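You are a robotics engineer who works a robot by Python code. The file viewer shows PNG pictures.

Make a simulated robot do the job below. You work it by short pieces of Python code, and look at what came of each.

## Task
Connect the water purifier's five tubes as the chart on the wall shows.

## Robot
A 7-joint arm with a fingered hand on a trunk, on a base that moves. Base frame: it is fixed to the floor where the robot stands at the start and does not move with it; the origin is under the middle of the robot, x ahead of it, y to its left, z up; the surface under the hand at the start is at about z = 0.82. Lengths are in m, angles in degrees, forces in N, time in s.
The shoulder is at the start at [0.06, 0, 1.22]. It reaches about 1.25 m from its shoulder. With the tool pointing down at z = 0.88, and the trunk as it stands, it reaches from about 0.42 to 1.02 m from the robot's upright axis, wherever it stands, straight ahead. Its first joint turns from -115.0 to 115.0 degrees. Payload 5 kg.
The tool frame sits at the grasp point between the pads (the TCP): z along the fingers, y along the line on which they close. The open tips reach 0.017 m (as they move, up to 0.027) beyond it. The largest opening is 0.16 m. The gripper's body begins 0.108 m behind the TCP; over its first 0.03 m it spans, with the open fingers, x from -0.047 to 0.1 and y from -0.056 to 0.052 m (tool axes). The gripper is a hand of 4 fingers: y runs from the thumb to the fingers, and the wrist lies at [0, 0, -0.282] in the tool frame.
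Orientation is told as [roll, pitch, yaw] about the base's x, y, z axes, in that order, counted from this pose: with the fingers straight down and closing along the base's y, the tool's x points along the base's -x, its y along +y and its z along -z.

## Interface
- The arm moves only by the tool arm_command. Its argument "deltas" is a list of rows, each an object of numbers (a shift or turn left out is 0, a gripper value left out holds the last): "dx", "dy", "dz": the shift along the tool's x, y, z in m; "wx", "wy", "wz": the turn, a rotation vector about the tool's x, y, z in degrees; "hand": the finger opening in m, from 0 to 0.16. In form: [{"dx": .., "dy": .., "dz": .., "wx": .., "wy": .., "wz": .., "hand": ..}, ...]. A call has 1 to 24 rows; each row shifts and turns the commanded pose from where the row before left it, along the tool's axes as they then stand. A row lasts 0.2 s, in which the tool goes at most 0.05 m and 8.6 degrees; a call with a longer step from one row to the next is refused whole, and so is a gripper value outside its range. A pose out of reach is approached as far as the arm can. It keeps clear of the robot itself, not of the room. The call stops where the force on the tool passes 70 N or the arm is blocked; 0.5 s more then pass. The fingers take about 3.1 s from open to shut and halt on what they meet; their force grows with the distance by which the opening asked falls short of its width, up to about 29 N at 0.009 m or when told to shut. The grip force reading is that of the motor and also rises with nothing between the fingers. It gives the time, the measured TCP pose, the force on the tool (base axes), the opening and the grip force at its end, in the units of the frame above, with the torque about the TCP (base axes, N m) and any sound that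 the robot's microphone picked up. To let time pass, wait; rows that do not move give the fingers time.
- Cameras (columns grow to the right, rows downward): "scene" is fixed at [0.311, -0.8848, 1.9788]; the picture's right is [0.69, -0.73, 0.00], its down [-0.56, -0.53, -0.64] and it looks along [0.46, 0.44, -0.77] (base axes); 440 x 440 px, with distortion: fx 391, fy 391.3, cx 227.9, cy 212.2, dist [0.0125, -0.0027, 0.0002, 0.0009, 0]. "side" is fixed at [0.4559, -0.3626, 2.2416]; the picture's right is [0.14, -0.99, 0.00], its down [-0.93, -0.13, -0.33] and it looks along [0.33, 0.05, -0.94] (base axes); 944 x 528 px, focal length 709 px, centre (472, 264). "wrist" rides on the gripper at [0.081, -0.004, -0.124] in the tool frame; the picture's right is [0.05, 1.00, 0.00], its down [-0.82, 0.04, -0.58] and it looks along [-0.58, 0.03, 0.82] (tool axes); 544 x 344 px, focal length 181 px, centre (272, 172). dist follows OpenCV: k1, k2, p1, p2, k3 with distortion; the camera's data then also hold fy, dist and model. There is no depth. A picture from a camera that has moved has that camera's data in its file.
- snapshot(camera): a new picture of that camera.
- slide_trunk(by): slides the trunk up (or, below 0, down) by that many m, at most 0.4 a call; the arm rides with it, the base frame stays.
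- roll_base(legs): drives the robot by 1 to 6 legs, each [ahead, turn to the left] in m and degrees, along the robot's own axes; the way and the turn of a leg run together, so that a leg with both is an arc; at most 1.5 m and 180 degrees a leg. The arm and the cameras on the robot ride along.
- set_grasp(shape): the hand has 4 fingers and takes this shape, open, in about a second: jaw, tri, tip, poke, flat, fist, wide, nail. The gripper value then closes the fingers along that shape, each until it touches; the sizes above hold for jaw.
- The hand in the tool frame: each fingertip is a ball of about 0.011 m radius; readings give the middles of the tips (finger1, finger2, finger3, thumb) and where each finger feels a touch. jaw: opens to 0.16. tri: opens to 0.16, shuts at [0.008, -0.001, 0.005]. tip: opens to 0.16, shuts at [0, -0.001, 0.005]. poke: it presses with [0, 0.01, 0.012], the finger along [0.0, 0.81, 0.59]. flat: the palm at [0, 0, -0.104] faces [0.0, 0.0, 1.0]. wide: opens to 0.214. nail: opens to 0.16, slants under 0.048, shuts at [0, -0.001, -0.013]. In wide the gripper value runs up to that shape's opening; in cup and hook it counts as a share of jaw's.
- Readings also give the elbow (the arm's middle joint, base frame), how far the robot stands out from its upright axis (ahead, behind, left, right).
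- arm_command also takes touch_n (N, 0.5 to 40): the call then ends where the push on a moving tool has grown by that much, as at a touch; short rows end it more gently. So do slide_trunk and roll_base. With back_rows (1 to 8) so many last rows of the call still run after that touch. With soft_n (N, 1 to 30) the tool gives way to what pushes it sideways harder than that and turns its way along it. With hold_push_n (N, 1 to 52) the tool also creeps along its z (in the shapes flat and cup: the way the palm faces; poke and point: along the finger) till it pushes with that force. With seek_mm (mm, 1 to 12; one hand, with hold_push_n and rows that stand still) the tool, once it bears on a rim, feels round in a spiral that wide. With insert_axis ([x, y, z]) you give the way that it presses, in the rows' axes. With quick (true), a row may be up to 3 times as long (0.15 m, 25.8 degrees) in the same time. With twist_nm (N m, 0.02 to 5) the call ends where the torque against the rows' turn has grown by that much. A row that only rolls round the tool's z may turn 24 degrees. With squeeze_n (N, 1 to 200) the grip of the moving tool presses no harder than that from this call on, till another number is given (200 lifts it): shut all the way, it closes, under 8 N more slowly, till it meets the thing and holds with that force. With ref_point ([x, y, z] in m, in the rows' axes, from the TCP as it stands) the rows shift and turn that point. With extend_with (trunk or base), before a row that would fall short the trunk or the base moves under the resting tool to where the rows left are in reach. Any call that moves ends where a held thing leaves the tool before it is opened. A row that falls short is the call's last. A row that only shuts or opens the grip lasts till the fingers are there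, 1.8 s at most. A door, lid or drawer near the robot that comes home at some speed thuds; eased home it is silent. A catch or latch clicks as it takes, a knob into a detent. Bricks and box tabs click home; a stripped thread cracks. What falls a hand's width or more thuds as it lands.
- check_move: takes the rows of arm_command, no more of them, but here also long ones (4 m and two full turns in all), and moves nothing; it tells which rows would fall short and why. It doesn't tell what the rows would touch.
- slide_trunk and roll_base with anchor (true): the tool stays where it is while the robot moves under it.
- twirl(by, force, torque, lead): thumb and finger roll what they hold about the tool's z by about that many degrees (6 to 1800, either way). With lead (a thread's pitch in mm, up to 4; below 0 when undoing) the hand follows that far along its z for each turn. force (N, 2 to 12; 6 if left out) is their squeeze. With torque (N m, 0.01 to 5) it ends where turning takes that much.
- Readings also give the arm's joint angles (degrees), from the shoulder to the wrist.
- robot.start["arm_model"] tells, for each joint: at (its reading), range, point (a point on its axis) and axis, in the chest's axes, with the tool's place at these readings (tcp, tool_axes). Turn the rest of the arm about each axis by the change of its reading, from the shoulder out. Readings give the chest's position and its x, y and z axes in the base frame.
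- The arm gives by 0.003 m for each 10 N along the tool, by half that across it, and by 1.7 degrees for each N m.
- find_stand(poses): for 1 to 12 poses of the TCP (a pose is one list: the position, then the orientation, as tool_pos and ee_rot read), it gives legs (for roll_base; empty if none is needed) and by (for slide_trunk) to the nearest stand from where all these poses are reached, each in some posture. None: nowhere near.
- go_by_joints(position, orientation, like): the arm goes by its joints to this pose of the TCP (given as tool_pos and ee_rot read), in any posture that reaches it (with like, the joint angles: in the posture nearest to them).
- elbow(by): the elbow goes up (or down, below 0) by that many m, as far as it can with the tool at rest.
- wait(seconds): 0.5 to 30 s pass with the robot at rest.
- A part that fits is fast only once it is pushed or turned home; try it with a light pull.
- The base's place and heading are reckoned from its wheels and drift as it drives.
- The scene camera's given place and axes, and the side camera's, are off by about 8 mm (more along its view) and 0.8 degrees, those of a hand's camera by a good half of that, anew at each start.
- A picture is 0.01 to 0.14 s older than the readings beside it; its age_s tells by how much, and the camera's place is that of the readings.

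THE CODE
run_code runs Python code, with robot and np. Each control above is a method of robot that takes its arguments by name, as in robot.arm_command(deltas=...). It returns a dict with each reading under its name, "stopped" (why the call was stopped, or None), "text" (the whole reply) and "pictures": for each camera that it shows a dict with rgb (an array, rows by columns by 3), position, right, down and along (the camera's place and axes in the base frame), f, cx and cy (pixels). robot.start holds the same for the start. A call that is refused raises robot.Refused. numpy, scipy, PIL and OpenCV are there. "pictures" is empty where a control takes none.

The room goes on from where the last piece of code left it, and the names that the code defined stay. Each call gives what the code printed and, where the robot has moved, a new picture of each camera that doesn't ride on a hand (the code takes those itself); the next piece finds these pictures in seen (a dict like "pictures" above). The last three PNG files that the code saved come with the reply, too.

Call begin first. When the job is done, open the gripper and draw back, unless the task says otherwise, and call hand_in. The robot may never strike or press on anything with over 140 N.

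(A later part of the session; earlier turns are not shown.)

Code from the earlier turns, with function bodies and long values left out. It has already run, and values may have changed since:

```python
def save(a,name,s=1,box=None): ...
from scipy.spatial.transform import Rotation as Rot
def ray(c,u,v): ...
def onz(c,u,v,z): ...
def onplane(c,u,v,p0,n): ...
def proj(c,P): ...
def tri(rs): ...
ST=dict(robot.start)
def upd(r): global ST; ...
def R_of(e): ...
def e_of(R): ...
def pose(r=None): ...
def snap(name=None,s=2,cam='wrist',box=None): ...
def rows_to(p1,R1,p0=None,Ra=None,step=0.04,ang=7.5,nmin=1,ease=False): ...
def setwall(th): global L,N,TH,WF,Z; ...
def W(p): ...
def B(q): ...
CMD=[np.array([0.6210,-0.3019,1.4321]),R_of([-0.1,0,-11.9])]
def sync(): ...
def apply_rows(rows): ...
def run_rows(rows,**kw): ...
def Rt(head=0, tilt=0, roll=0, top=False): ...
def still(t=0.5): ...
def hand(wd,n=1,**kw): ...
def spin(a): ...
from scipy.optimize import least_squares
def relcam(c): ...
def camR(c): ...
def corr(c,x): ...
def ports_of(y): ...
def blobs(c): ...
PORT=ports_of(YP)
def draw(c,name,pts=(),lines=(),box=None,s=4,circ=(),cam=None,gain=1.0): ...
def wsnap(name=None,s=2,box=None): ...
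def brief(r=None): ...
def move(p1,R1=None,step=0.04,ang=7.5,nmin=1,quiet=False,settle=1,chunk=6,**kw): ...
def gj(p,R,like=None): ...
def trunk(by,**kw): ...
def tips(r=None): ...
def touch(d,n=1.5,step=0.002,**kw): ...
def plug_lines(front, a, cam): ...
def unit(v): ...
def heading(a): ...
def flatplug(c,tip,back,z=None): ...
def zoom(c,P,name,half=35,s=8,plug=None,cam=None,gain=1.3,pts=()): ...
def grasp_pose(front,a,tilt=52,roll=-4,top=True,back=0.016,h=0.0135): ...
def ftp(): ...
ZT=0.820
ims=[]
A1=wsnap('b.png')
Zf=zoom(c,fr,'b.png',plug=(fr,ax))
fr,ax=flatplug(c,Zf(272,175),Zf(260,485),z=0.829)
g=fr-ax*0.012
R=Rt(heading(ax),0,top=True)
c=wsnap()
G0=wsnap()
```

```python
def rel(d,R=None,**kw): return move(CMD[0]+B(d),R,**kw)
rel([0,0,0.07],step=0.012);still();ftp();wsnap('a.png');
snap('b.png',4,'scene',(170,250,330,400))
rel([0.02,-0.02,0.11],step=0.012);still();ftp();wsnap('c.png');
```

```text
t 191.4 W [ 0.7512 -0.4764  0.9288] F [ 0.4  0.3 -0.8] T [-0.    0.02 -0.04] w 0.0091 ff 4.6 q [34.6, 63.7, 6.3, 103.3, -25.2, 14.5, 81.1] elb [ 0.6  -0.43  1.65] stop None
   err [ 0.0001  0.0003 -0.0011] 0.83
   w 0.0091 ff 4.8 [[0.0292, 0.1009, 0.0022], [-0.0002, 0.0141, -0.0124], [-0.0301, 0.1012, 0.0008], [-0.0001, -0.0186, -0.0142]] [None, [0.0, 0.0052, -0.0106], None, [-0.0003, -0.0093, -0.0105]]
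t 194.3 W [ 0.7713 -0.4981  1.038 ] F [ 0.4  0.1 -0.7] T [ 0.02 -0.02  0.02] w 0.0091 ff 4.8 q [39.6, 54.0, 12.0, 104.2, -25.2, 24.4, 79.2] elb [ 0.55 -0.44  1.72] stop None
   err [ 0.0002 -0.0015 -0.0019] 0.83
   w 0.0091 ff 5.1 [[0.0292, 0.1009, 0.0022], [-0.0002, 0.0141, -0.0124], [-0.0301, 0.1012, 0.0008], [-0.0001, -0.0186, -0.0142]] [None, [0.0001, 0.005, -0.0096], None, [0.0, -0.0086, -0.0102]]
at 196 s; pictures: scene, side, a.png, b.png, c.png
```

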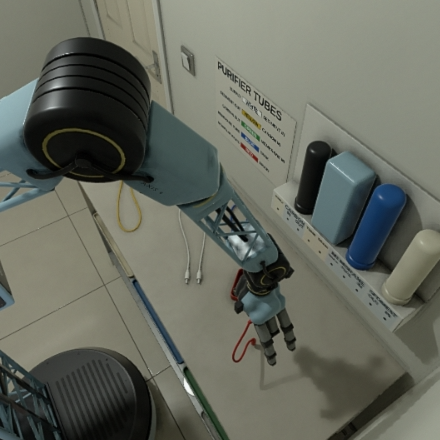

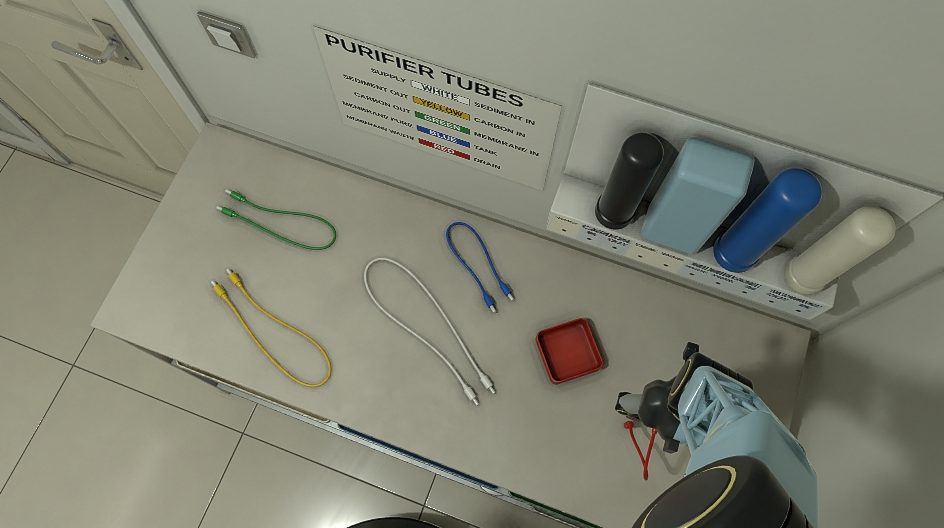

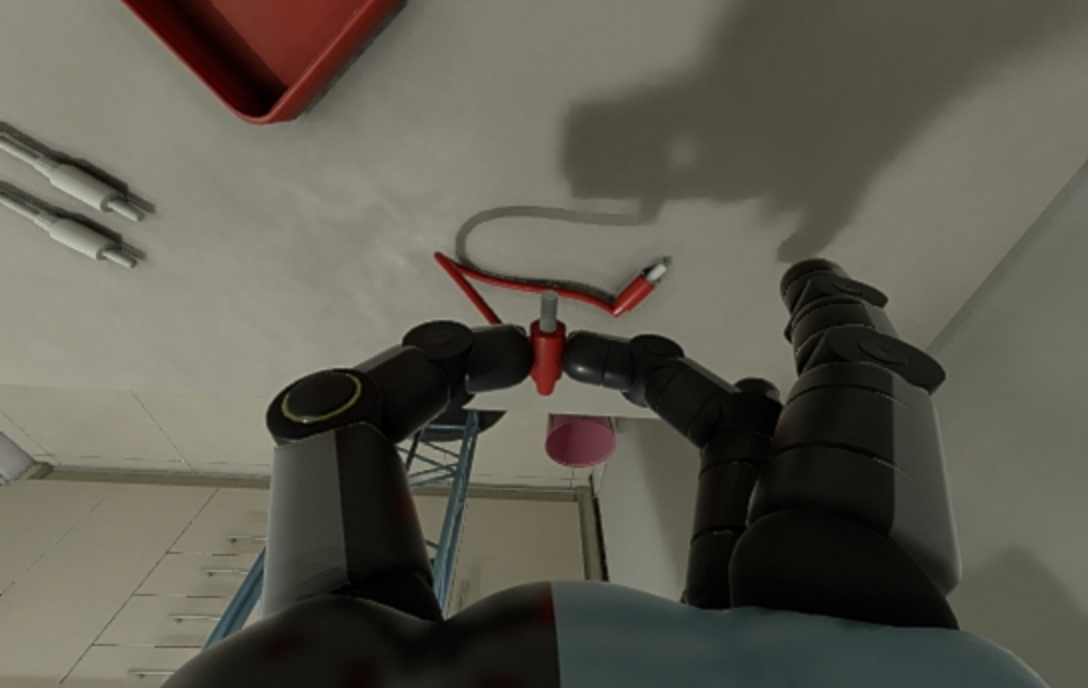

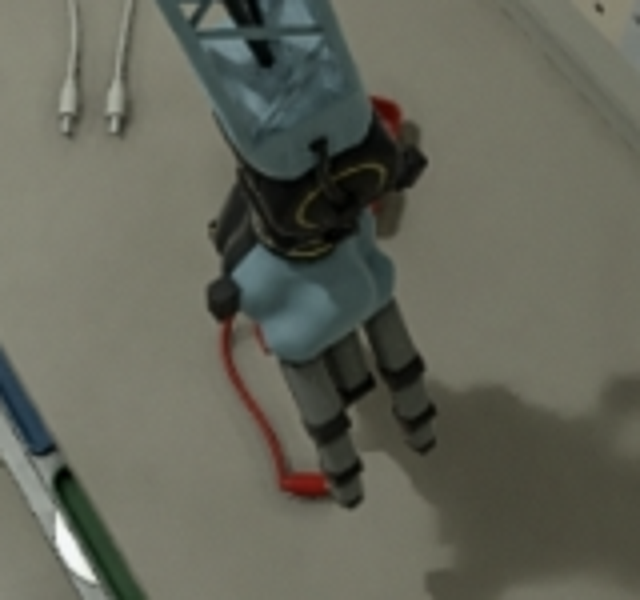

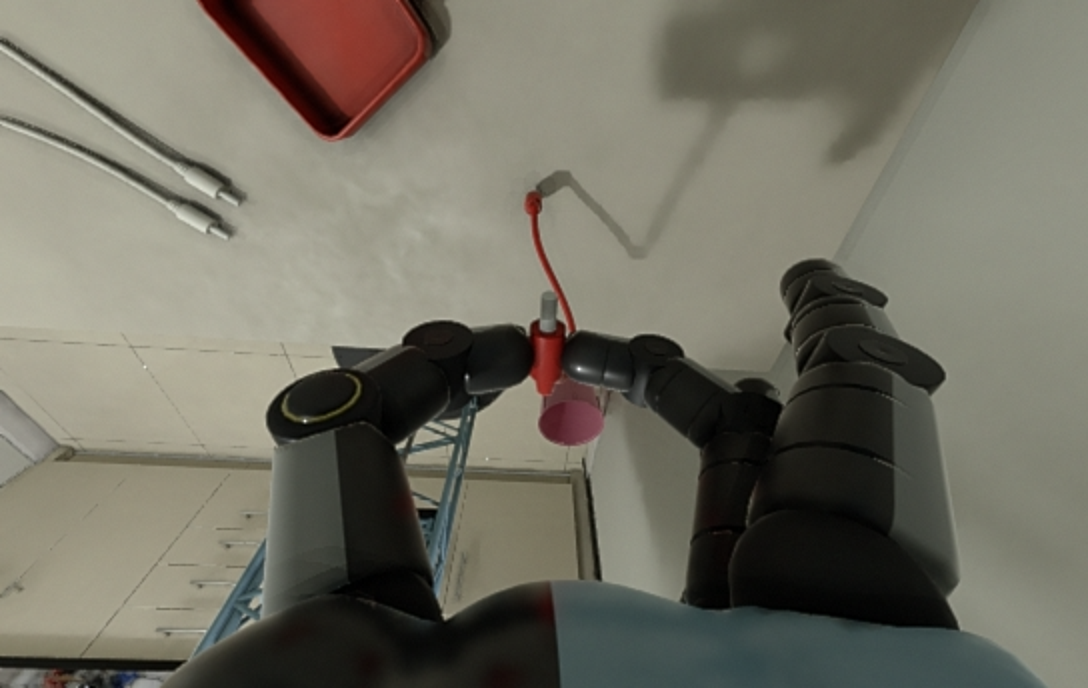

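```python
move(B([0.78,-0.53,1.02]),step=0.012,quiet=True)
move(B([0.78,-0.52,0.93]),step=0.012,quiet=True);still();wsnap('a.png')
move(B([0.79,-0.52,0.845]),step=0.012);still();wsnap('b.png');ftp()
```

```text
t 202.7 W [ 0.7893 -0.5169  0.8438] F [ 0.4 -0.   0.8] T [ 0.01  0.   -0.04] w 0.0088 ff 4.9 q [36.7, 74.9, 7.7, 88.7, -25.9, 18.3, 78.4] elb [ 0.62 -0.46  1.55] stop None
   err [-0.0007  0.0031 -0.0012] 0.73
   w 0.0088 ff 5.3 [[0.0292, 0.1009, 0.0022], [-0.0005, 0.0125, -0.0119], [-0.03, 0.1001, 0.0023], [-0.0001, -0.0186, -0.0142]] [None, [-0.0006, 0.0046, -0.0091], None, [0.0002, -0.0091, -0.0109]]
at 204 s; pictures: scene, side, a.png, b.png
```

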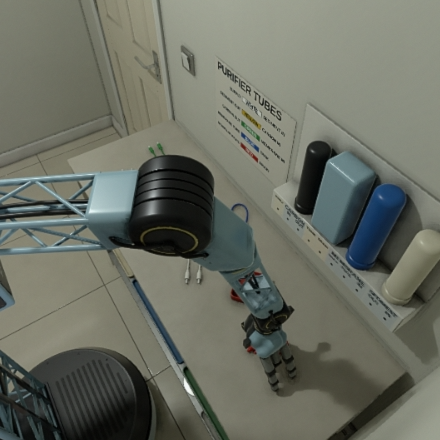

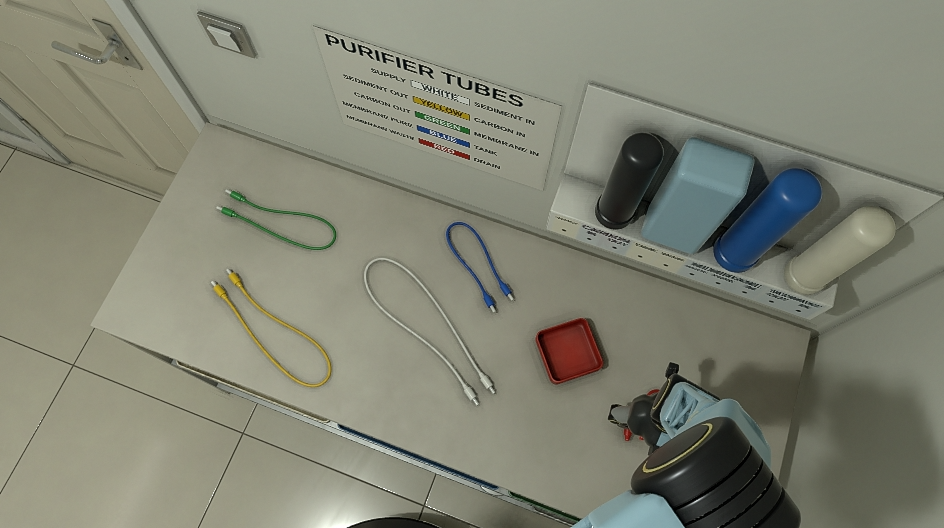

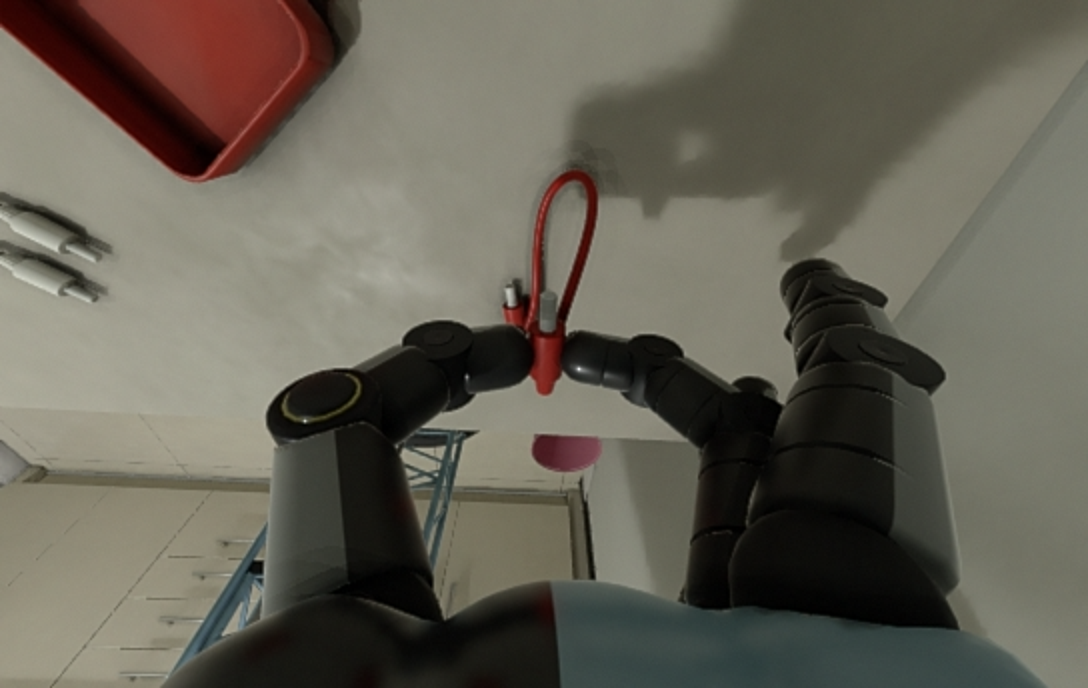

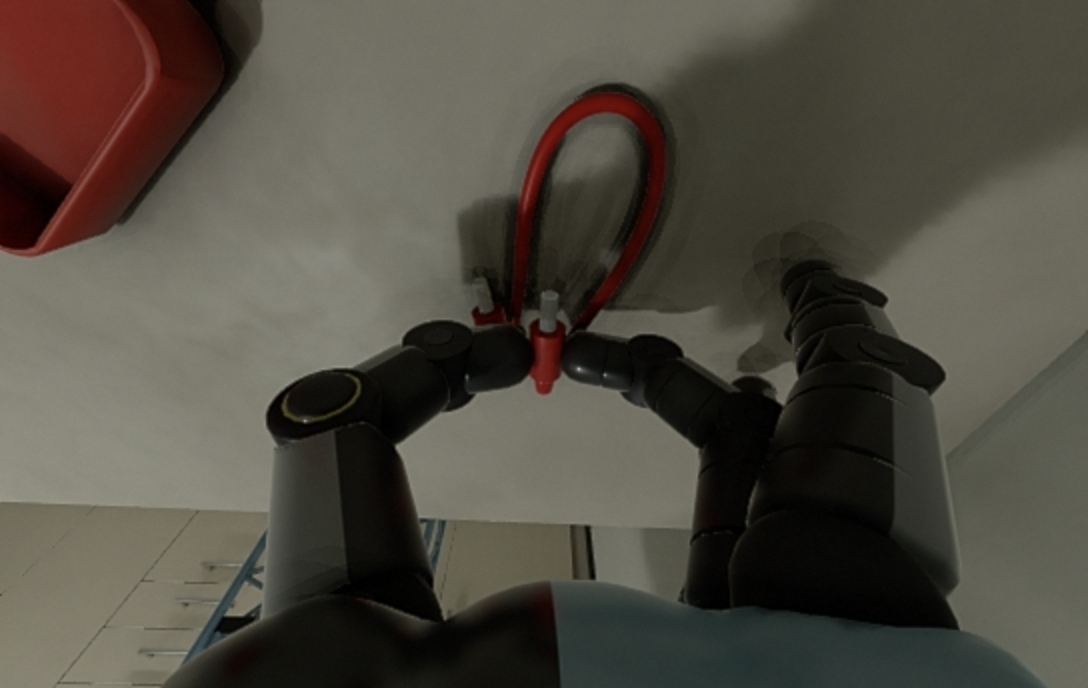

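```python
AM=robot.start['arm_model'];QA=np.array(AM['at']);QR=np.array(AM['range']);QP=np.array(AM['point']);QX=np.array(AM['axis']);QX/=np.linalg.norm(QX,axis=1)[:,None]
def fk(q,chest=None):
    cp,cR=chest or (np.array(ST['chest position']),np.array(ST['chest axes']).T)
    R=np.eye(3);t=np.zeros(3);P=[]
    for i in range(7):
        P.append(cp+cR@(R@QP[i]+t))
        Ri=Rot.from_rotvec(QX[i]*np.radians(q[i]-QA[i])).as_matrix()
        t=t+R@(QP[i]-Ri@QP[i]);R=R@Ri
    return cp+cR@(R@np.array(AM['tcp'])+t),cR@R@np.array(AM['tool_axes']).T,np.array(P)
p,R,P=fk(ST['joint angles']);print(p-ST['tool_pos'],np.degrees(Rot.from_matrix(R.T@pose()[1]).magnitude()),P[3],ST['elbow'])
def ik(p,R,q0,dz=0,w3=0.02,q3=0):
    ch=(np.array(ST['chest position'])+[0,0,dz],np.array(ST['chest axes']).T)
    def f(q):
        a,b,P=fk(q,ch);return np.r_[(a-p)*100,Rot.from_matrix(b.T@R).as_rotvec()*30,w3*(q[2]-q3)*0.1]
    s=least_squares(f,np.clip(q0,QR[:,0]+1,QR[:,1]-1),bounds=(QR[:,0],QR[:,1]),max_nfev=60)
    return s.x,np.linalg.norm(s.fun[:6]),fk(s.x,ch)[2]
def postures(p,R,dz=0,q3=0):
    out=[]
    for q5,q6,q7 in [(a,b,c) for a in(-90,0,90) for b in(-50,50) for c in(-100,0,100)]:
        q,e,P=ik(p,R,np.array([15,55,0,110,q5,q6,q7.__float__()]),dz,q3=q3)
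        if e<0.1 and not any(np.abs(q-o).max()<12 for o in out):
            out.append(q);print('   ',q.round(0),'elb',W(P[3]).round(2),'wr',W(P[5]).round(2))
    return out
for n,(p,R) in dict(pick0=(B([0.79,-0.52,0.83]),Rt(0,30)),V35=(PORT[4]-N*0.02,Rt(0,35,-90)),V35b=(PORT[4]-N*0.02,Rt(0,35,-60)),V75=(PORT[9]-N*0.02,Rt(0,75,-90)),V35p0=(PORT[0]-N*0.02,Rt(0,35,-90)),corner=(B([1.04,-0.19,1.06]),Rt(0,90,-90))).items():
    print(n,W(R[:,2]),W(R[:,1]));postures(p,R)
```

```text
[-0.0001  0.0004 -0.0023] 0.1930820475667583 [ 0.5101 -0.5772  1.5492] [0.5105, -0.5753, 1.5513]
pick0 [ 0.5    0.    -0.866] [0. 1. 0.]
    [ 39.  77.  -0. 101. -41. -29. -87.] elb [ 0.6  -0.48  1.53] wr [ 0.65 -0.52  1.07]
    [  69.   86.   33.  101. -164.   19.    5.] elb [ 0.42 -0.63  1.46] wr [ 0.65 -0.52  1.07]
    [ 26.  78. -14. 101. -46. -38. -69.] elb [ 0.66 -0.4   1.52] wr [ 0.65 -0.52  1.07]
    [ 72.  88.  37. 101.  25. -20. 172.] elb [ 0.4  -0.64  1.44] wr [ 0.65 -0.52  1.07]
    [ 39.  77.   0. 101. 139.  29.  93.] elb [ 0.6  -0.48  1.53] wr [ 0.65 -0.52  1.07]
V35 [ 0.5736 -0.8192 -0.    ] [ 0.  0. -1.]
    [   3.   82.   -0.   85. -128.   82.  -10.] elb [ 0.72 -0.2   1.49] wr [ 0.86 -0.21  1.05]
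    [ 19.  85.  20.  85.  35. -94. 158.] elb [ 0.7  -0.32  1.46] wr [ 0.86 -0.21  1.05]
    [-45. 120. -74.  85. -40.  17. -18.] elb [0.55 0.1  1.2 ] wr [ 0.86 -0.21  1.05]
    [ -14.   85.  -22.   85. -112.   67.   -1.] elb [ 0.71 -0.07  1.46] wr [ 0.86 -0.21  1.05]
    [  3.  82.   0.  85.  52. -82. 170.] elb [ 0.72 -0.2   1.49] wr [ 0.86 -0.21  1.05]
    [ 47. 111.  64.  85. 164. 102. -64.] elb [ 0.56 -0.48  1.26] wr [ 0.86 -0.21  1.05]
    [-43. 116. -69.  85. 125. -21. 172.] elb [0.57 0.1  1.23] wr [ 0.86 -0.21  1.05]
V35b [ 0.5736 -0.7094 -0.4096] [ 0.     0.5   -0.866]
    [   0.   70.   -7.   95.   54.  -51. -170.] elb [ 0.7  -0.18  1.59] wr [ 0.86 -0.24  1.16]
    [   6.   70.   -0.   95. -129.   56.    5.] elb [ 0.7  -0.22  1.59] wr [ 0.86 -0.24  1.16]
    [ -12.   73.  -23.   95.   58.  -40. -160.] elb [ 0.7  -0.08  1.57] wr [ 0.86 -0.24  1.16]
    [ -22.   78.  -36.   95.   59.  -31. -150.] elb [ 0.69 -0.01  1.53] wr [ 0.86 -0.24  1.16]
    [ 37.  81.  41.  95.  32. -79. 158.] elb [ 0.63 -0.45  1.51] wr [ 0.86 -0.24  1.16]
    [ -20.   77.  -33.   95. -121.   33.   28.] elb [ 0.69 -0.03  1.54] wr [ 0.86 -0.24  1.16]
    [ 23.  73.  22.  95.  43. -69. 172.] elb [ 0.68 -0.34  1.57] wr [ 0.86 -0.24  1.16]
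    [-41. 104. -69.  95. 164.  10. 138.] elb [0.61 0.11 1.32] wr [ 0.86 -0.24  1.16]
V75 [ 0.9659 -0.2588 -0.    ] [-0.  0. -1.]
    [  39.   84.   -1.   78.  -25.  -74. -172.] elb [ 0.61 -0.49  1.47] wr [ 0.75 -0.6   1.05]
    [  81.  144.  111.   78. -164.    2. -163.] elb [ 0.31 -0.47  1.07] wr [ 0.75 -0.6   1.05]
    [ 55.  87.  23.  78. -40. -64. 172.] elb [ 0.52 -0.57  1.45] wr [ 0.75 -0.6   1.05]
    [   5.  102.  -53.   78. -164.   77.   51.] elb [ 0.7  -0.24  1.33] wr [ 0.75 -0.6   1.05]
    [  30.   85.  -13.   78.  -17.  -77. -163.] elb [ 0.65 -0.43  1.46] wr [ 0.75 -0.6   1.05]
    [ 65.  93.  38.  78. -49. -55. 162.] elb [ 0.45 -0.61  1.4 ] wr [ 0.75 -0.6   1.05]
    [  21.   88.  -26.   78.   -7.  -79. -153.] elb [ 0.68 -0.37  1.44] wr [ 0.75 -0.6   1.05]
    [ 54.  87.  22.  78. 141.  65.  -7.] elb [ 0.52 -0.57  1.45] wr [ 0.75 -0.6   1.05]
    [  13.   93.  -38.   78.    3.  -79. -142.] elb [ 0.7  -0.31  1.4 ] wr [ 0.75 -0.6   1.05]
    [ 39.  84.   0.  78. 155.  74.   8.] elb [ 0.61 -0.49  1.47] wr [ 0.75 -0.6   1.05]
V35p0 [ 0.5736 -0.8192 -0.    ] [ 0.  0. -1.]
    [ -14.   83.   -0.   82. -111.   85.  -14.] elb [ 0.71 -0.05  1.48] wr [ 0.86 -0.01  1.05]
    [   8.   89.   30.   82.   41. -105.  152.] elb [ 0.72 -0.22  1.43] wr [ 0.86 -0.01  1.05]
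    [-52. 103. -55.  82. -53.  39. -21.] elb [0.55 0.18 1.32] wr [ 0.86 -0.01  1.05]
    [ -7.  83.  10.  82.  61. -92. 163.] elb [ 0.72 -0.11  1.48] wr [ 0.86 -0.01  1.05]
    [ 31. 116.  71.  82. 164. 114. -67.] elb [ 0.62 -0.36  1.23] wr [ 0.86 -0.01  1.05]
    [-45.  96. -44.  82. 110. -48. 166.] elb [0.59 0.16 1.38] wr [ 0.86 -0.01  1.05]
corner [ 1. -0. -0.] [-0.  0. -1.]
    [  -6.   79.   -8.  102.    4.  -90. -172.] elb [ 0.71 -0.13  1.52] wr [ 0.76 -0.19  1.06]
    [ -21.   83.  -25.  102. -164.   87.   25.] elb [ 0.69 -0.01  1.48] wr [ 0.76 -0.19  1.06]
    [ 31.  86.  31. 102. -24. -83. 149.] elb [ 0.66 -0.41  1.46] wr [ 0.76 -0.19  1.06]
    [ -18.   82.  -21.  102.   13.  -88. -159.] elb [ 0.7  -0.04  1.49] wr [ 0.76 -0.19  1.06]
    [ 24.  83.  23. 102. 161.  86. -23.] elb [ 0.68 -0.36  1.49] wr [ 0.76 -0.19  1.06]
    [ 10.  79.   8. 102.  -8. -89. 172.] elb [ 0.71 -0.25  1.52] wr [ 0.76 -0.19  1.06]
    [ 36.  90.  37. 102. 151.  80. -37.] elb [ 0.64 -0.44  1.43] wr [ 0.76 -0.19  1.06]
at 204 s; pictures: none, as the robot has not moved
```

```python
def post2(p,R,dz=0,q3s=(0,)):
    for q3 in q3s:
        out=[]
        for q5,q6,q7 in [(a,b,c) for a in(-100,0,100) for b in(-50,50) for c in(-110,0,110)]:
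            q,e,P=ik(p,R,np.array([15.,60,q3,100,q5,q6,q7]),dz,w3=0.5,q3=q3)
            if e<0.15 and abs(q[2]-q3)<3 and not any(np.abs(q-o).max()<12 for o in out):
                out.append(q);print('   ',q.round(0),'elb',W(P[3]).round(2))
for h in (0,-45,-90):
    print('pick',h);post2(B([0.75,-0.55,0.83]),Rt(h,30))
for dz in (0,-0.25,-0.45):
  for t,r_,i in ((35,-65,4),(80,-70,9),(80,90,9)):
    print(dz,t,r_,i);post2(PORT[i]-N*0.02,Rt(0,t,r_),dz)
```

```text
pick 0
    [ 44.  77.  -0. 103. -45. -29. -89.] elb [ 0.57 -0.52  1.53]
    [ 44.  77.   0. 103. 135.  29.  91.] elb [ 0.57 -0.52  1.53]
pick -45
    [ 33.  76.  -0. 107.  11. -33. -89.] elb [ 0.63 -0.44  1.54]
pick -90
    [  24.   77.   -0.   97.   75.  -28. -100.] elb [ 0.67 -0.37  1.53]
    [  24.   77.   -0.   97. -105.   28.   80.] elb [ 0.67 -0.37  1.53]
0 35 -65 4
    [   5.   71.   -0.   94. -128.   60.    3.] elb [ 0.7  -0.21  1.58]
0 80 -70 9
    [  41.   83.   -0.   77.  -34.  -70. -149.] elb [ 0.6  -0.5   1.48]
    [ 41.  83.   0.  77. 146.  70.  31.] elb [ 0.6  -0.5   1.48]
0 80 90 9
    [ 46.  89.  -0.  61. -60. -74.  25.] elb [ 0.56 -0.53  1.43]
    [  46.   89.    0.   61.  120.   74. -155.] elb [ 0.56 -0.53  1.43]
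-0.25 35 -65 4
    [   5.   46.   -0.  106. -120.   53.  -11.] elb [ 0.6  -0.21  1.53]
    [  5.  46.   0. 106.  60. -53. 169.] elb [ 0.6  -0.21  1.53]
-0.25 80 -70 9
    [  41.   57.   -0.   95.  -36.  -63. -144.] elb [ 0.55 -0.46  1.45]
    [ 41.  57.   0.  95. 144.  63.  36.] elb [ 0.55 -0.46  1.45]
-0.25 80 90 9
    [ 46.  63.  -0.  82. -62. -72.  30.] elb [ 0.54 -0.51  1.4 ]
    [  46.   63.    0.   82.  118.   72. -150.] elb [ 0.54 -0.51  1.4 ]
-0.45 35 -65 4
    [   5.   29.   -0.  104. -105.   45.  -34.] elb [ 0.5  -0.2   1.43]
    [  5.  29.   0. 104.  75. -45. 146.] elb [ 0.5  -0.2   1.43]
-0.45 80 -70 9
    [  41.   40.   -0.   97.  -42.  -51. -133.] elb [ 0.48 -0.4   1.37]
    [ 41.  40.   0.  97. 138.  51.  47.] elb [ 0.48 -0.4   1.37]
-0.45 80 90 9
    [ 46.  47.  -0.  85. -66. -66.  43.] elb [ 0.49 -0.46  1.32]
    [  46.   47.    0.   85.  114.   66. -137.] elb [ 0.49 -0.46  1.32]
at 204 s; pictures: none, as the robot has not moved
```

```python
move(B([0.76,-0.52,1.07]),step=0.015,quiet=True)
move(B([0.70,-0.50,1.07]),step=0.015,quiet=True);still(1.5);wsnap('a.png')
move(B([0.71,-0.50,0.99]),step=0.012,quiet=True)
move(B([0.80,-0.53,0.90]),step=0.012,quiet=True);still();wsnap('b.png')
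move(B([0.83,-0.57,0.845]),step=0.012);still();wsnap('c.png');ftp()
```

```text
t 224.3 W [ 0.8289 -0.5666  0.8423] F [-0.8 -0.6 -0.4] T [ 0.01 -0.01 -0.07] w 0.0084 ff 4.8 q [40.5, 78.7, 11.7, 77.6, -27.6, 26.5, 75.4] elb [ 0.6  -0.49  1.52] stop None
   err [-0.0011  0.0034 -0.0027] 0.82
   w 0.0083 ff 5.4 [[0.0292, 0.1009, 0.0022], [-0.0001, 0.0116, -0.0117], [-0.03, 0.1001, 0.0023], [-0.0001, -0.0186, -0.0142]] [None, [-0.0004, 0.0057, -0.0089], None, [0.0005, -0.009, -0.0093]]
at 225 s; pictures: scene, side, a.png, b.png, c.png
```

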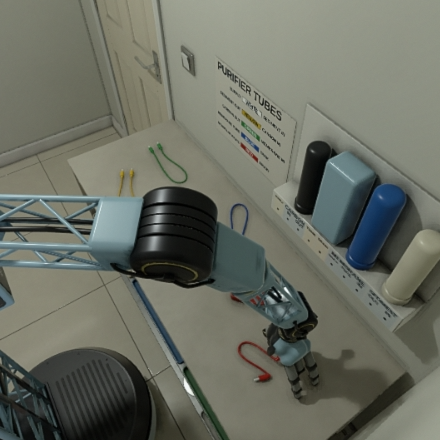

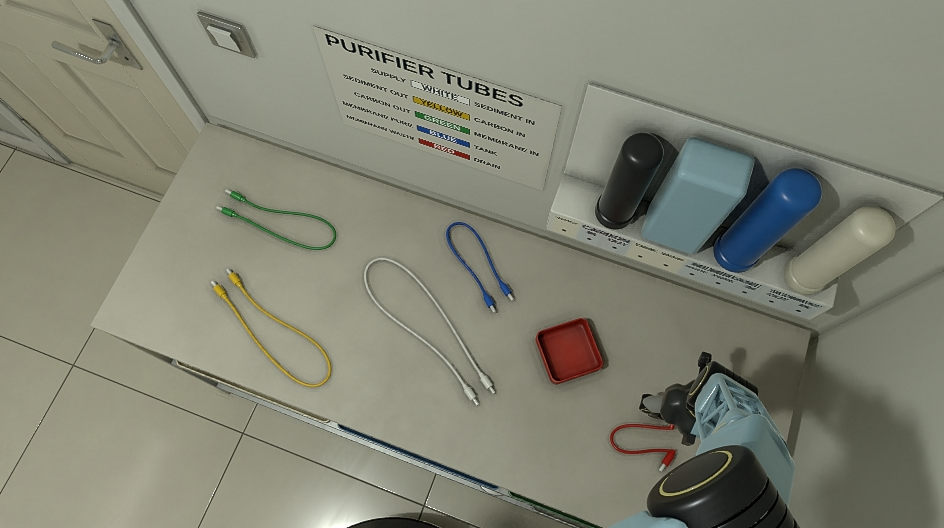

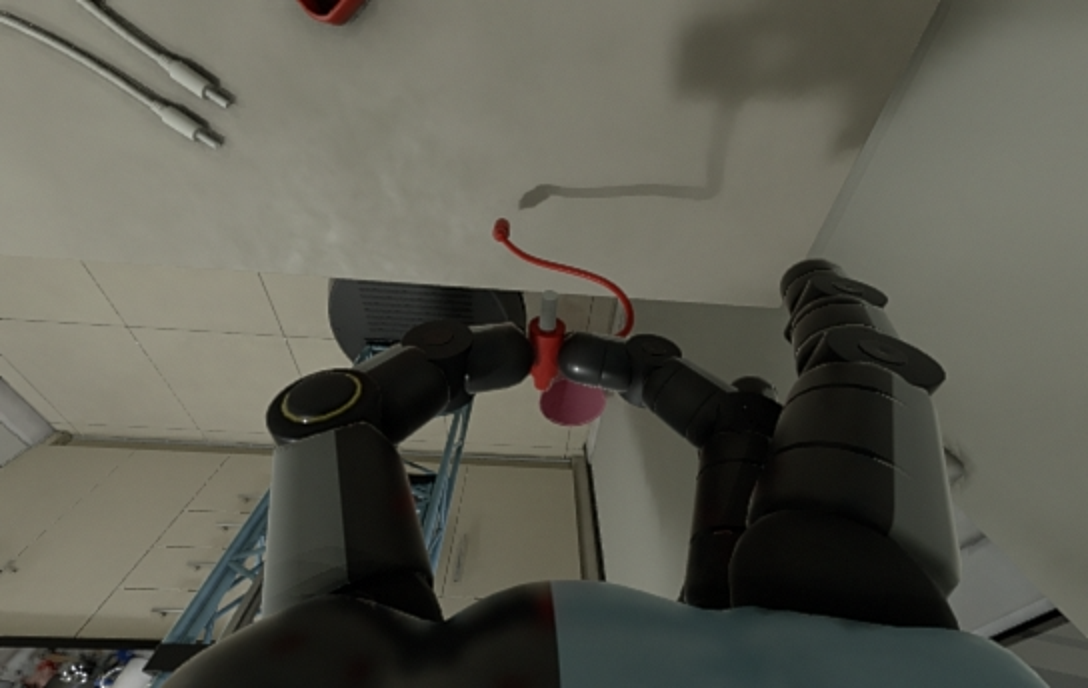

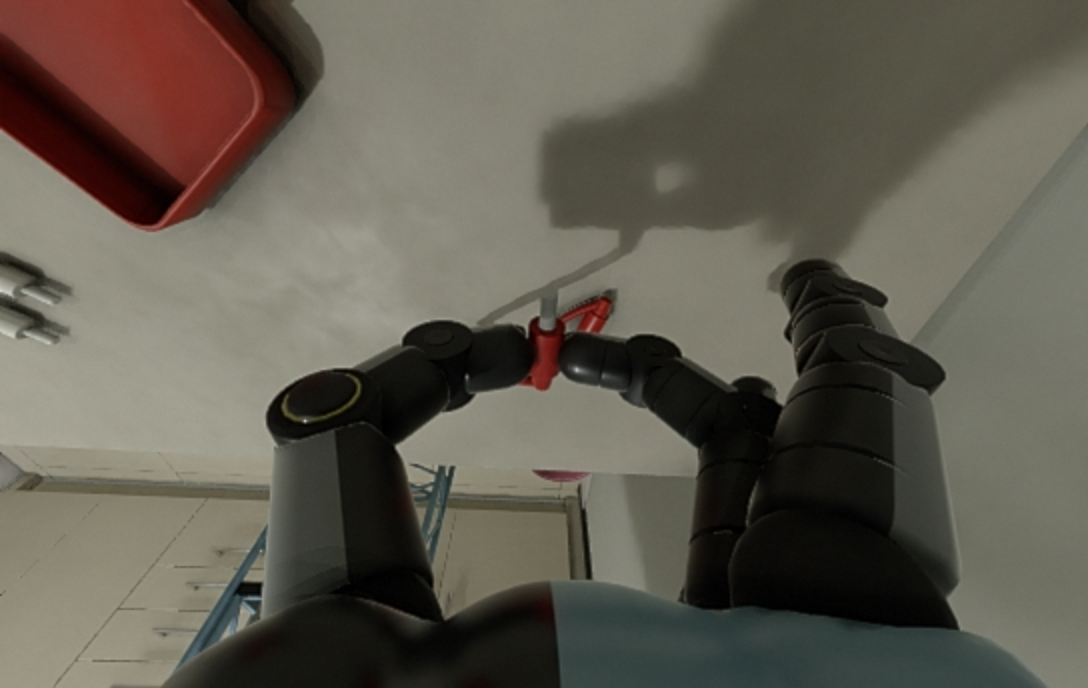

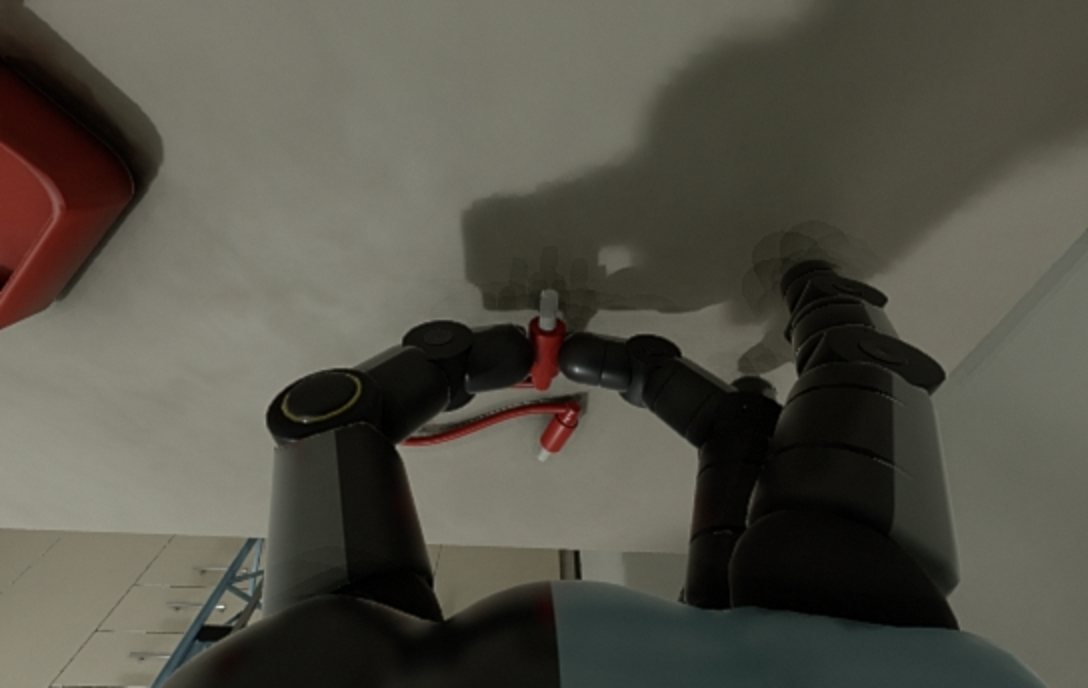

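```python
move(B([0.84,-0.60,0.85]),Rt(-65,0,top=True),step=0.012,quiet=True)
move(B([0.84,-0.60,0.826]),step=0.006);ftp()
hand(0.035,2)
rel([0,0,0.10],quiet=True)
move(B([0.82,-0.55,0.97]),quiet=True)
spin(-90);brief();spin(-90);brief()
move(B([0.83,-0.57,0.90]),Rt(-65,25));still()
A1=wsnap('a.png')
```

```text
t 228.4 W [ 0.8412 -0.5965  0.828 ] F [1.6 0.3 9.3] T [-0.39  0.81  0.04] w 0.0081 ff 5.0 q [34.2, 81.3, 0.0, 69.9, -0.8, 30.0, 121.1] elb [ 0.63 -0.45  1.49] stop None
   err [0.0012 0.0035 0.002 ] 1.29
   w 0.0081 ff 5.0 [[0.0293, 0.102, 0.0015], [0.0, 0.0129, -0.0113], [-0.03, 0.1008, 0.0025], [-0.0001, -0.0186, -0.0142]] [[0.0301, 0.1015, 0.0083], [-0.0002, 0.0056, -0.0083], [-0.0301, 0.1007, 0.0102], [-0.0002, -0.0097, -0.0089]]
t 232.9 W [ 0.8368 -0.5999  0.922 ] F [ 0.1  0.1 -0.2] T [0.02 0.01 0.  ] w 0.0342 ff 0.0 q [35.1, 71.2, 0.4, 78.5, 0.9, 31.1, 118.8] elb [ 0.61 -0.45  1.58] stop None
   err [-0.0032  0.0001 -0.004 ] 1.18
t 233.9 W [ 0.8152 -0.549   0.9691] F [-0.4 -0.3 -0.6] T [-0.01  0.01  0.  ] w 0.0342 ff 0.0 q [32.8, 63.5, 0.4, 90.0, 1.0, 27.2, 121.0] elb [ 0.61 -0.42  1.64] stop None
   err [-0.0048  0.001  -0.0009] 1.21
t 235.5 W [ 0.8177 -0.5497  0.9691] F [ 0.3 -0.5 -0.4] T [0.03 0.01 0.  ] w 0.0344 ff 0.0 q [45.4, 65.5, 18.4, 89.6, -32.3, 30.8, 55.4] elb [ 0.56 -0.5   1.63] stop None
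t 237.5 W [ 0.8182 -0.5498  0.969 ] F [-1.   0.2  0.1] T [ 0.01 -0.01 -0.01] w 0.0344 ff 0.1 q [56.8, 71.0, 35.7, 89.6, -57.6, 39.9, -18.2] elb [ 0.5  -0.56  1.59] stop None
t 239.2 W [ 0.8273 -0.5685  0.8986] F [ 0.6  0.1 -0.3] T [ 0.02  0.05 -0.01] w 0.0344 ff 0.1 q [36.7, 70.6, 11.4, 97.0, -112.1, 23.8, 49.2] elb [ 0.61 -0.46  1.59] stop None
   err [-0.0027  0.0015 -0.0014] 1.10
at 240 s; pictures: scene, side, a.png
```

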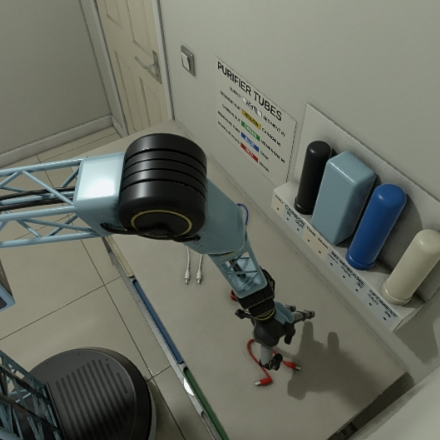

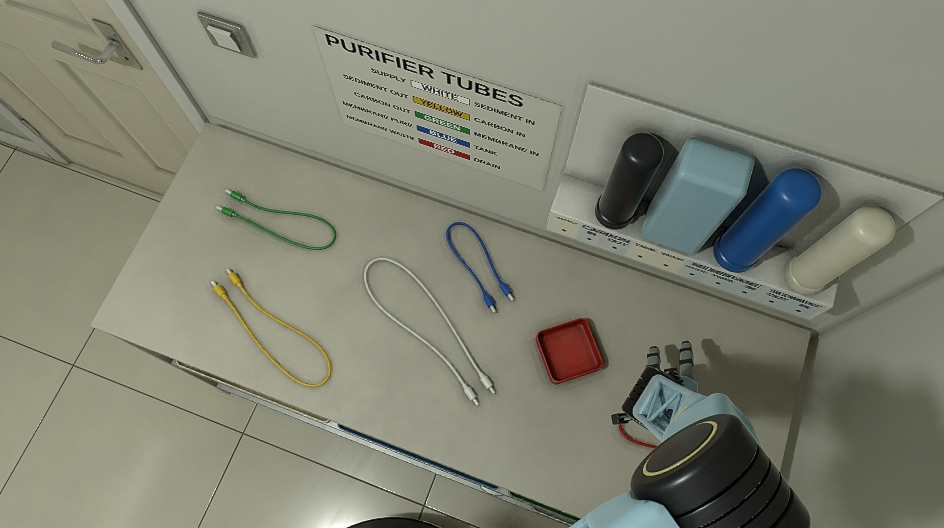

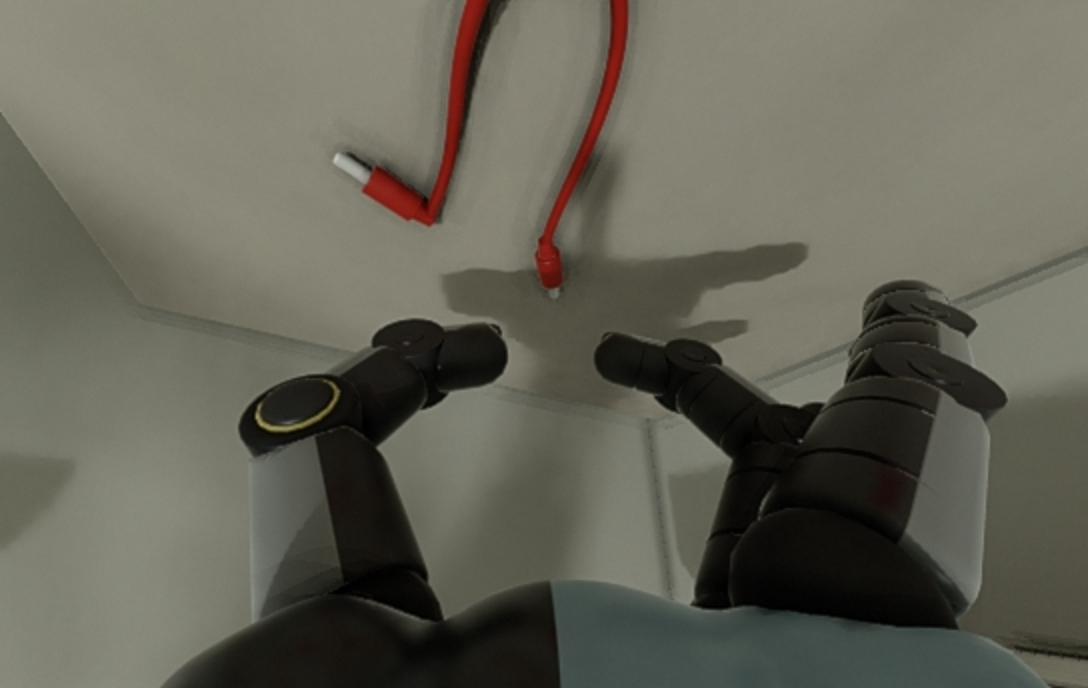

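```python
ZT=0.8205;ZP=0.8285
sync()
fr,ax=flatplug(A1,(555/2,294/2),(546/2,252/2))
PN=np.array([0,-0.0015,-0.013])
def gpose(fr,ax,tilt,roll,top=False,back=0.016,h=0.013):
    R=Rt(heading(ax),tilt,roll,top);g=fr-ax*back;g=np.array([g[0],g[1],ZT+h]);return g-R@PN,R
hand(0.028)
p,R=gpose(fr,ax,10,0)
move(p+[0,0,0.022],R);still();c=wsnap();Zf=zoom(c,fr,'a.png',plug=(fr,ax))
```

```text
len 0.0390 front [ 0.8484 -0.6054  0.8285] head -53.1
t 242.4 W [ 0.8428 -0.5936  0.8419] F [-0.5 -0.5 -0.1] T [ 0.03 -0.05  0.02] w 0.0284 ff 0.1 q [50.2, 80.6, 25.7, 81.6, -75.1, 27.2, -14.2] elb [ 0.55 -0.54  1.5 ] stop None
   err [ 0.0014 -0.0001 -0.0008] 0.30
a.png origin (np.int64(237), np.int64(136)) scale 8
at 243 s; pictures: scene, side, a.png
```

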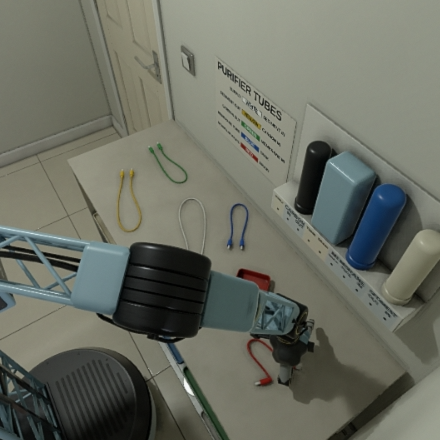

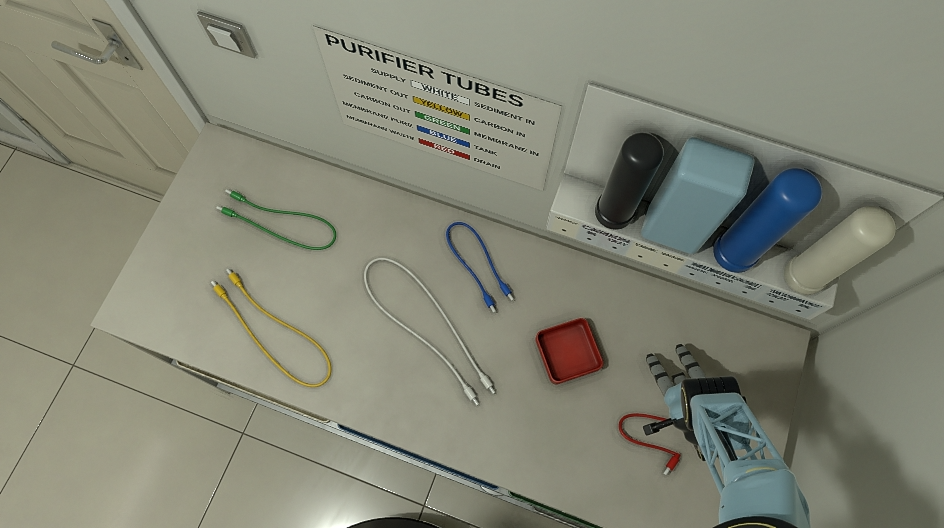

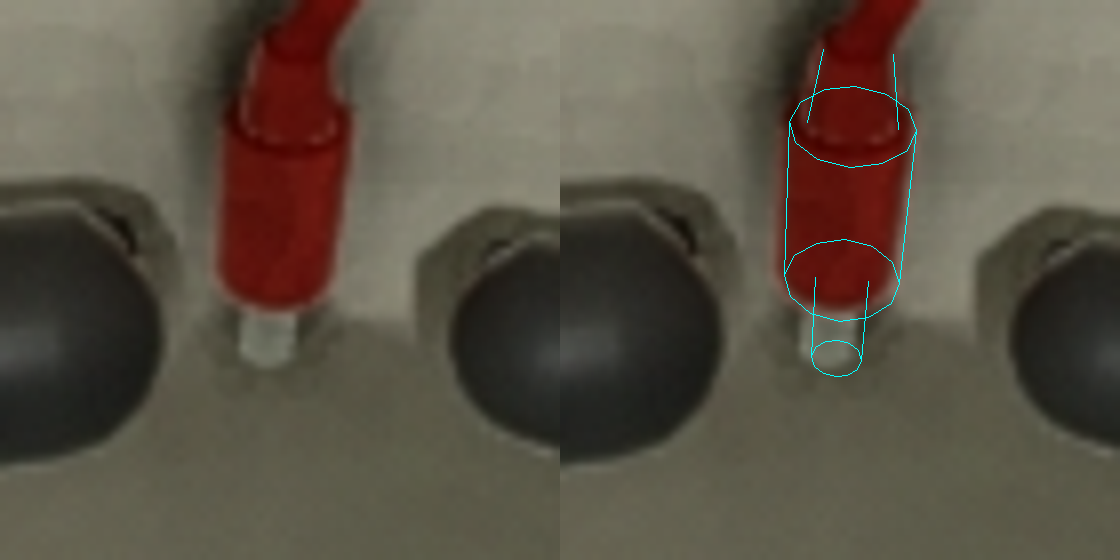

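```python
fr,ax=flatplug(c,Zf(267,348),Zf(287,120))
p,R=gpose(fr,ax,30,3.5)
move(p+[0,0,0.012],R);still()
r=touch([0,0,-0.018],2.0,step=0.001);brief();ftp();print(tips())
c=wsnap();Zf=zoom(c,fr,'a.png',plug=(fr,ax))
```

```text
len 0.0374 front [ 0.8467 -0.605   0.8285] head -54.1
t 244.7 W [ 0.8436 -0.5973  0.8346] F [ 0.  -0.1 -0.4] T [ 0.01 -0.04 -0.01] w 0.0284 ff 0.1 q [51.5, 82.4, 25.6, 92.2, -138.5, 34.0, 47.5] elb [ 0.55 -0.55  1.49] stop None
   err [ 0.0006 -0.0014  0.0002] 0.24
t 248.3 W [ 0.8445 -0.597   0.8246] F [ 0.1 -0.4  0.4] T [ 0.03 -0.04 -0.03] w 0.0282 ff 0.1 q [51.5, 83.6, 25.5, 91.2, -139.1, 33.9, 47.6] elb [ 0.54 -0.55  1.48] stop stopped in row 13: the force on the tool changed by as much as was asked; the commanded pose now lies on the row's line, as far along as the tool got
   w 0.0282 ff 0.1 [[0.0288, 0.1257, -0.0162], [-0.0003, 0.0243, -0.0125], [-0.0306, 0.1243, -0.0148], [-0.0006, -0.0276, -0.0137]] [[0.0348, 0.1241, -0.0084], None, None, [0.0084, -0.0273, -0.0019]]
[[ 0.9271 -0.4969  0.8321]
 [ 0.8601 -0.5784  0.8371]
 [ 0.9549 -0.5411  0.8606]
 [ 0.8178 -0.6084  0.835 ]]
a.png origin (np.int64(236), np.int64(143)) scale 8
at 248 s; pictures: scene, side, a.png
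```

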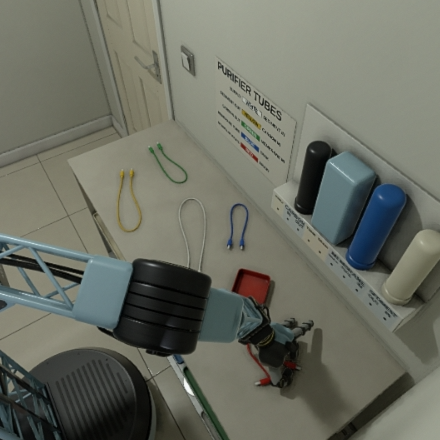

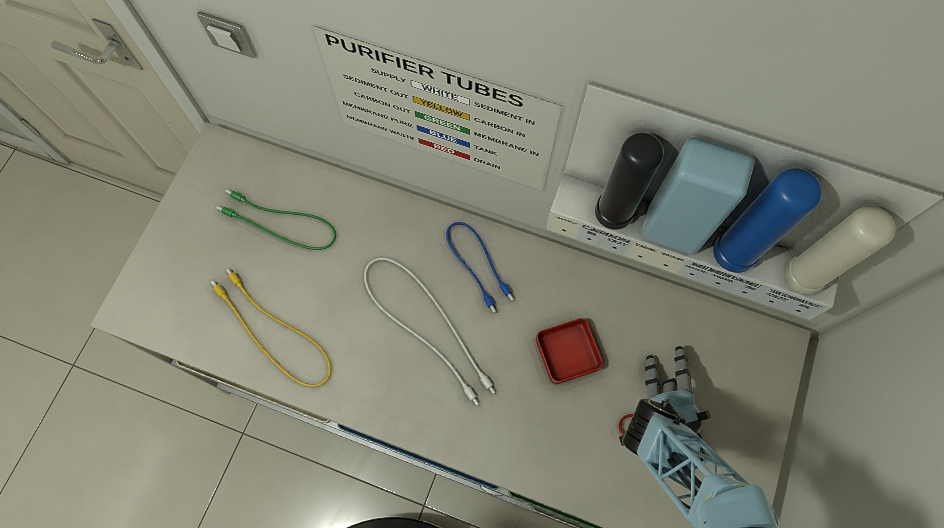

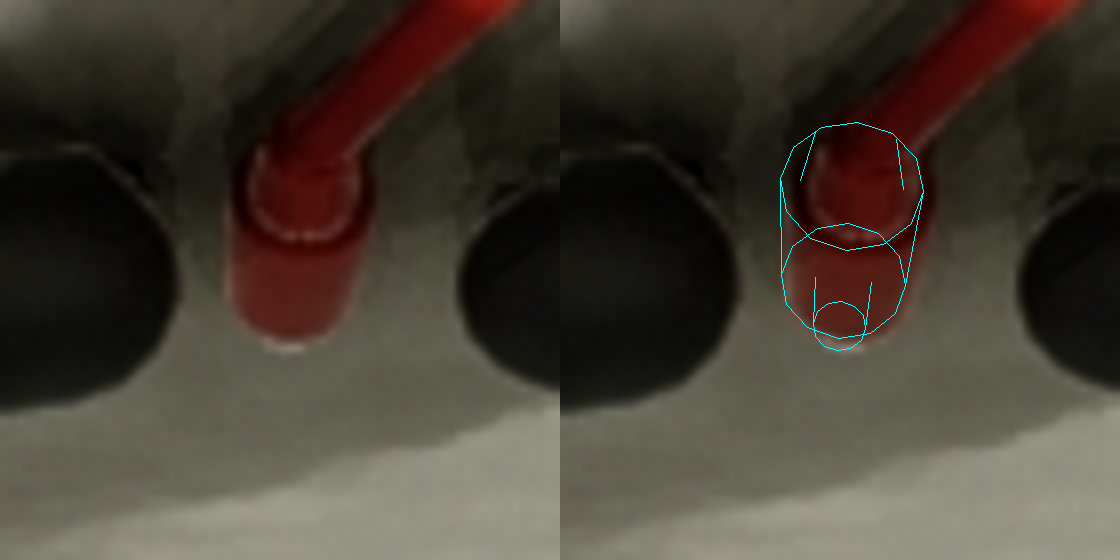

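```python
p,R=gpose(fr,ax,30,0.5,h=0.014)
p=p+CMD[1][:,1]*(-0.001)
move(p,R,nmin=3);still();brief();ftp();print(tips())
```

```text
t 249.6 W [ 0.8417 -0.5962  0.824 ] F [ 3.1 -1.   8.7] T [ 0.8  -0.68 -0.3 ] w 0.0281 ff 0.0 q [50.0, 83.0, 24.4, 90.9, -135.8, 33.7, 46.1] elb [ 0.55 -0.54  1.48] stop None
   err [0.0001 0.0007 0.0008] 1.84
t 250.1 W [ 0.842  -0.5957  0.8242] F [3.9 0.3 6.4] T [ 0.64 -0.5  -0.32] w 0.0281 ff 0.1 q [50.2, 82.9, 24.5, 91.0, -136.0, 33.6, 46.2] elb [ 0.55 -0.54  1.48] stop None
   w 0.0281 ff 0.1 [[0.0305, 0.1249, -0.015], [-0.0003, 0.0243, -0.0125], [-0.0306, 0.1243, -0.0148], [-0.0006, -0.0276, -0.0137]] [[0.0334, 0.1255, -0.0084], None, None, None]
[[ 0.9243 -0.4958  0.8274]
 [ 0.8581 -0.5771  0.8362]
 [ 0.9536 -0.5403  0.8572]
 [ 0.8155 -0.6069  0.8353]]
at 250 s; pictures: scene, side
```

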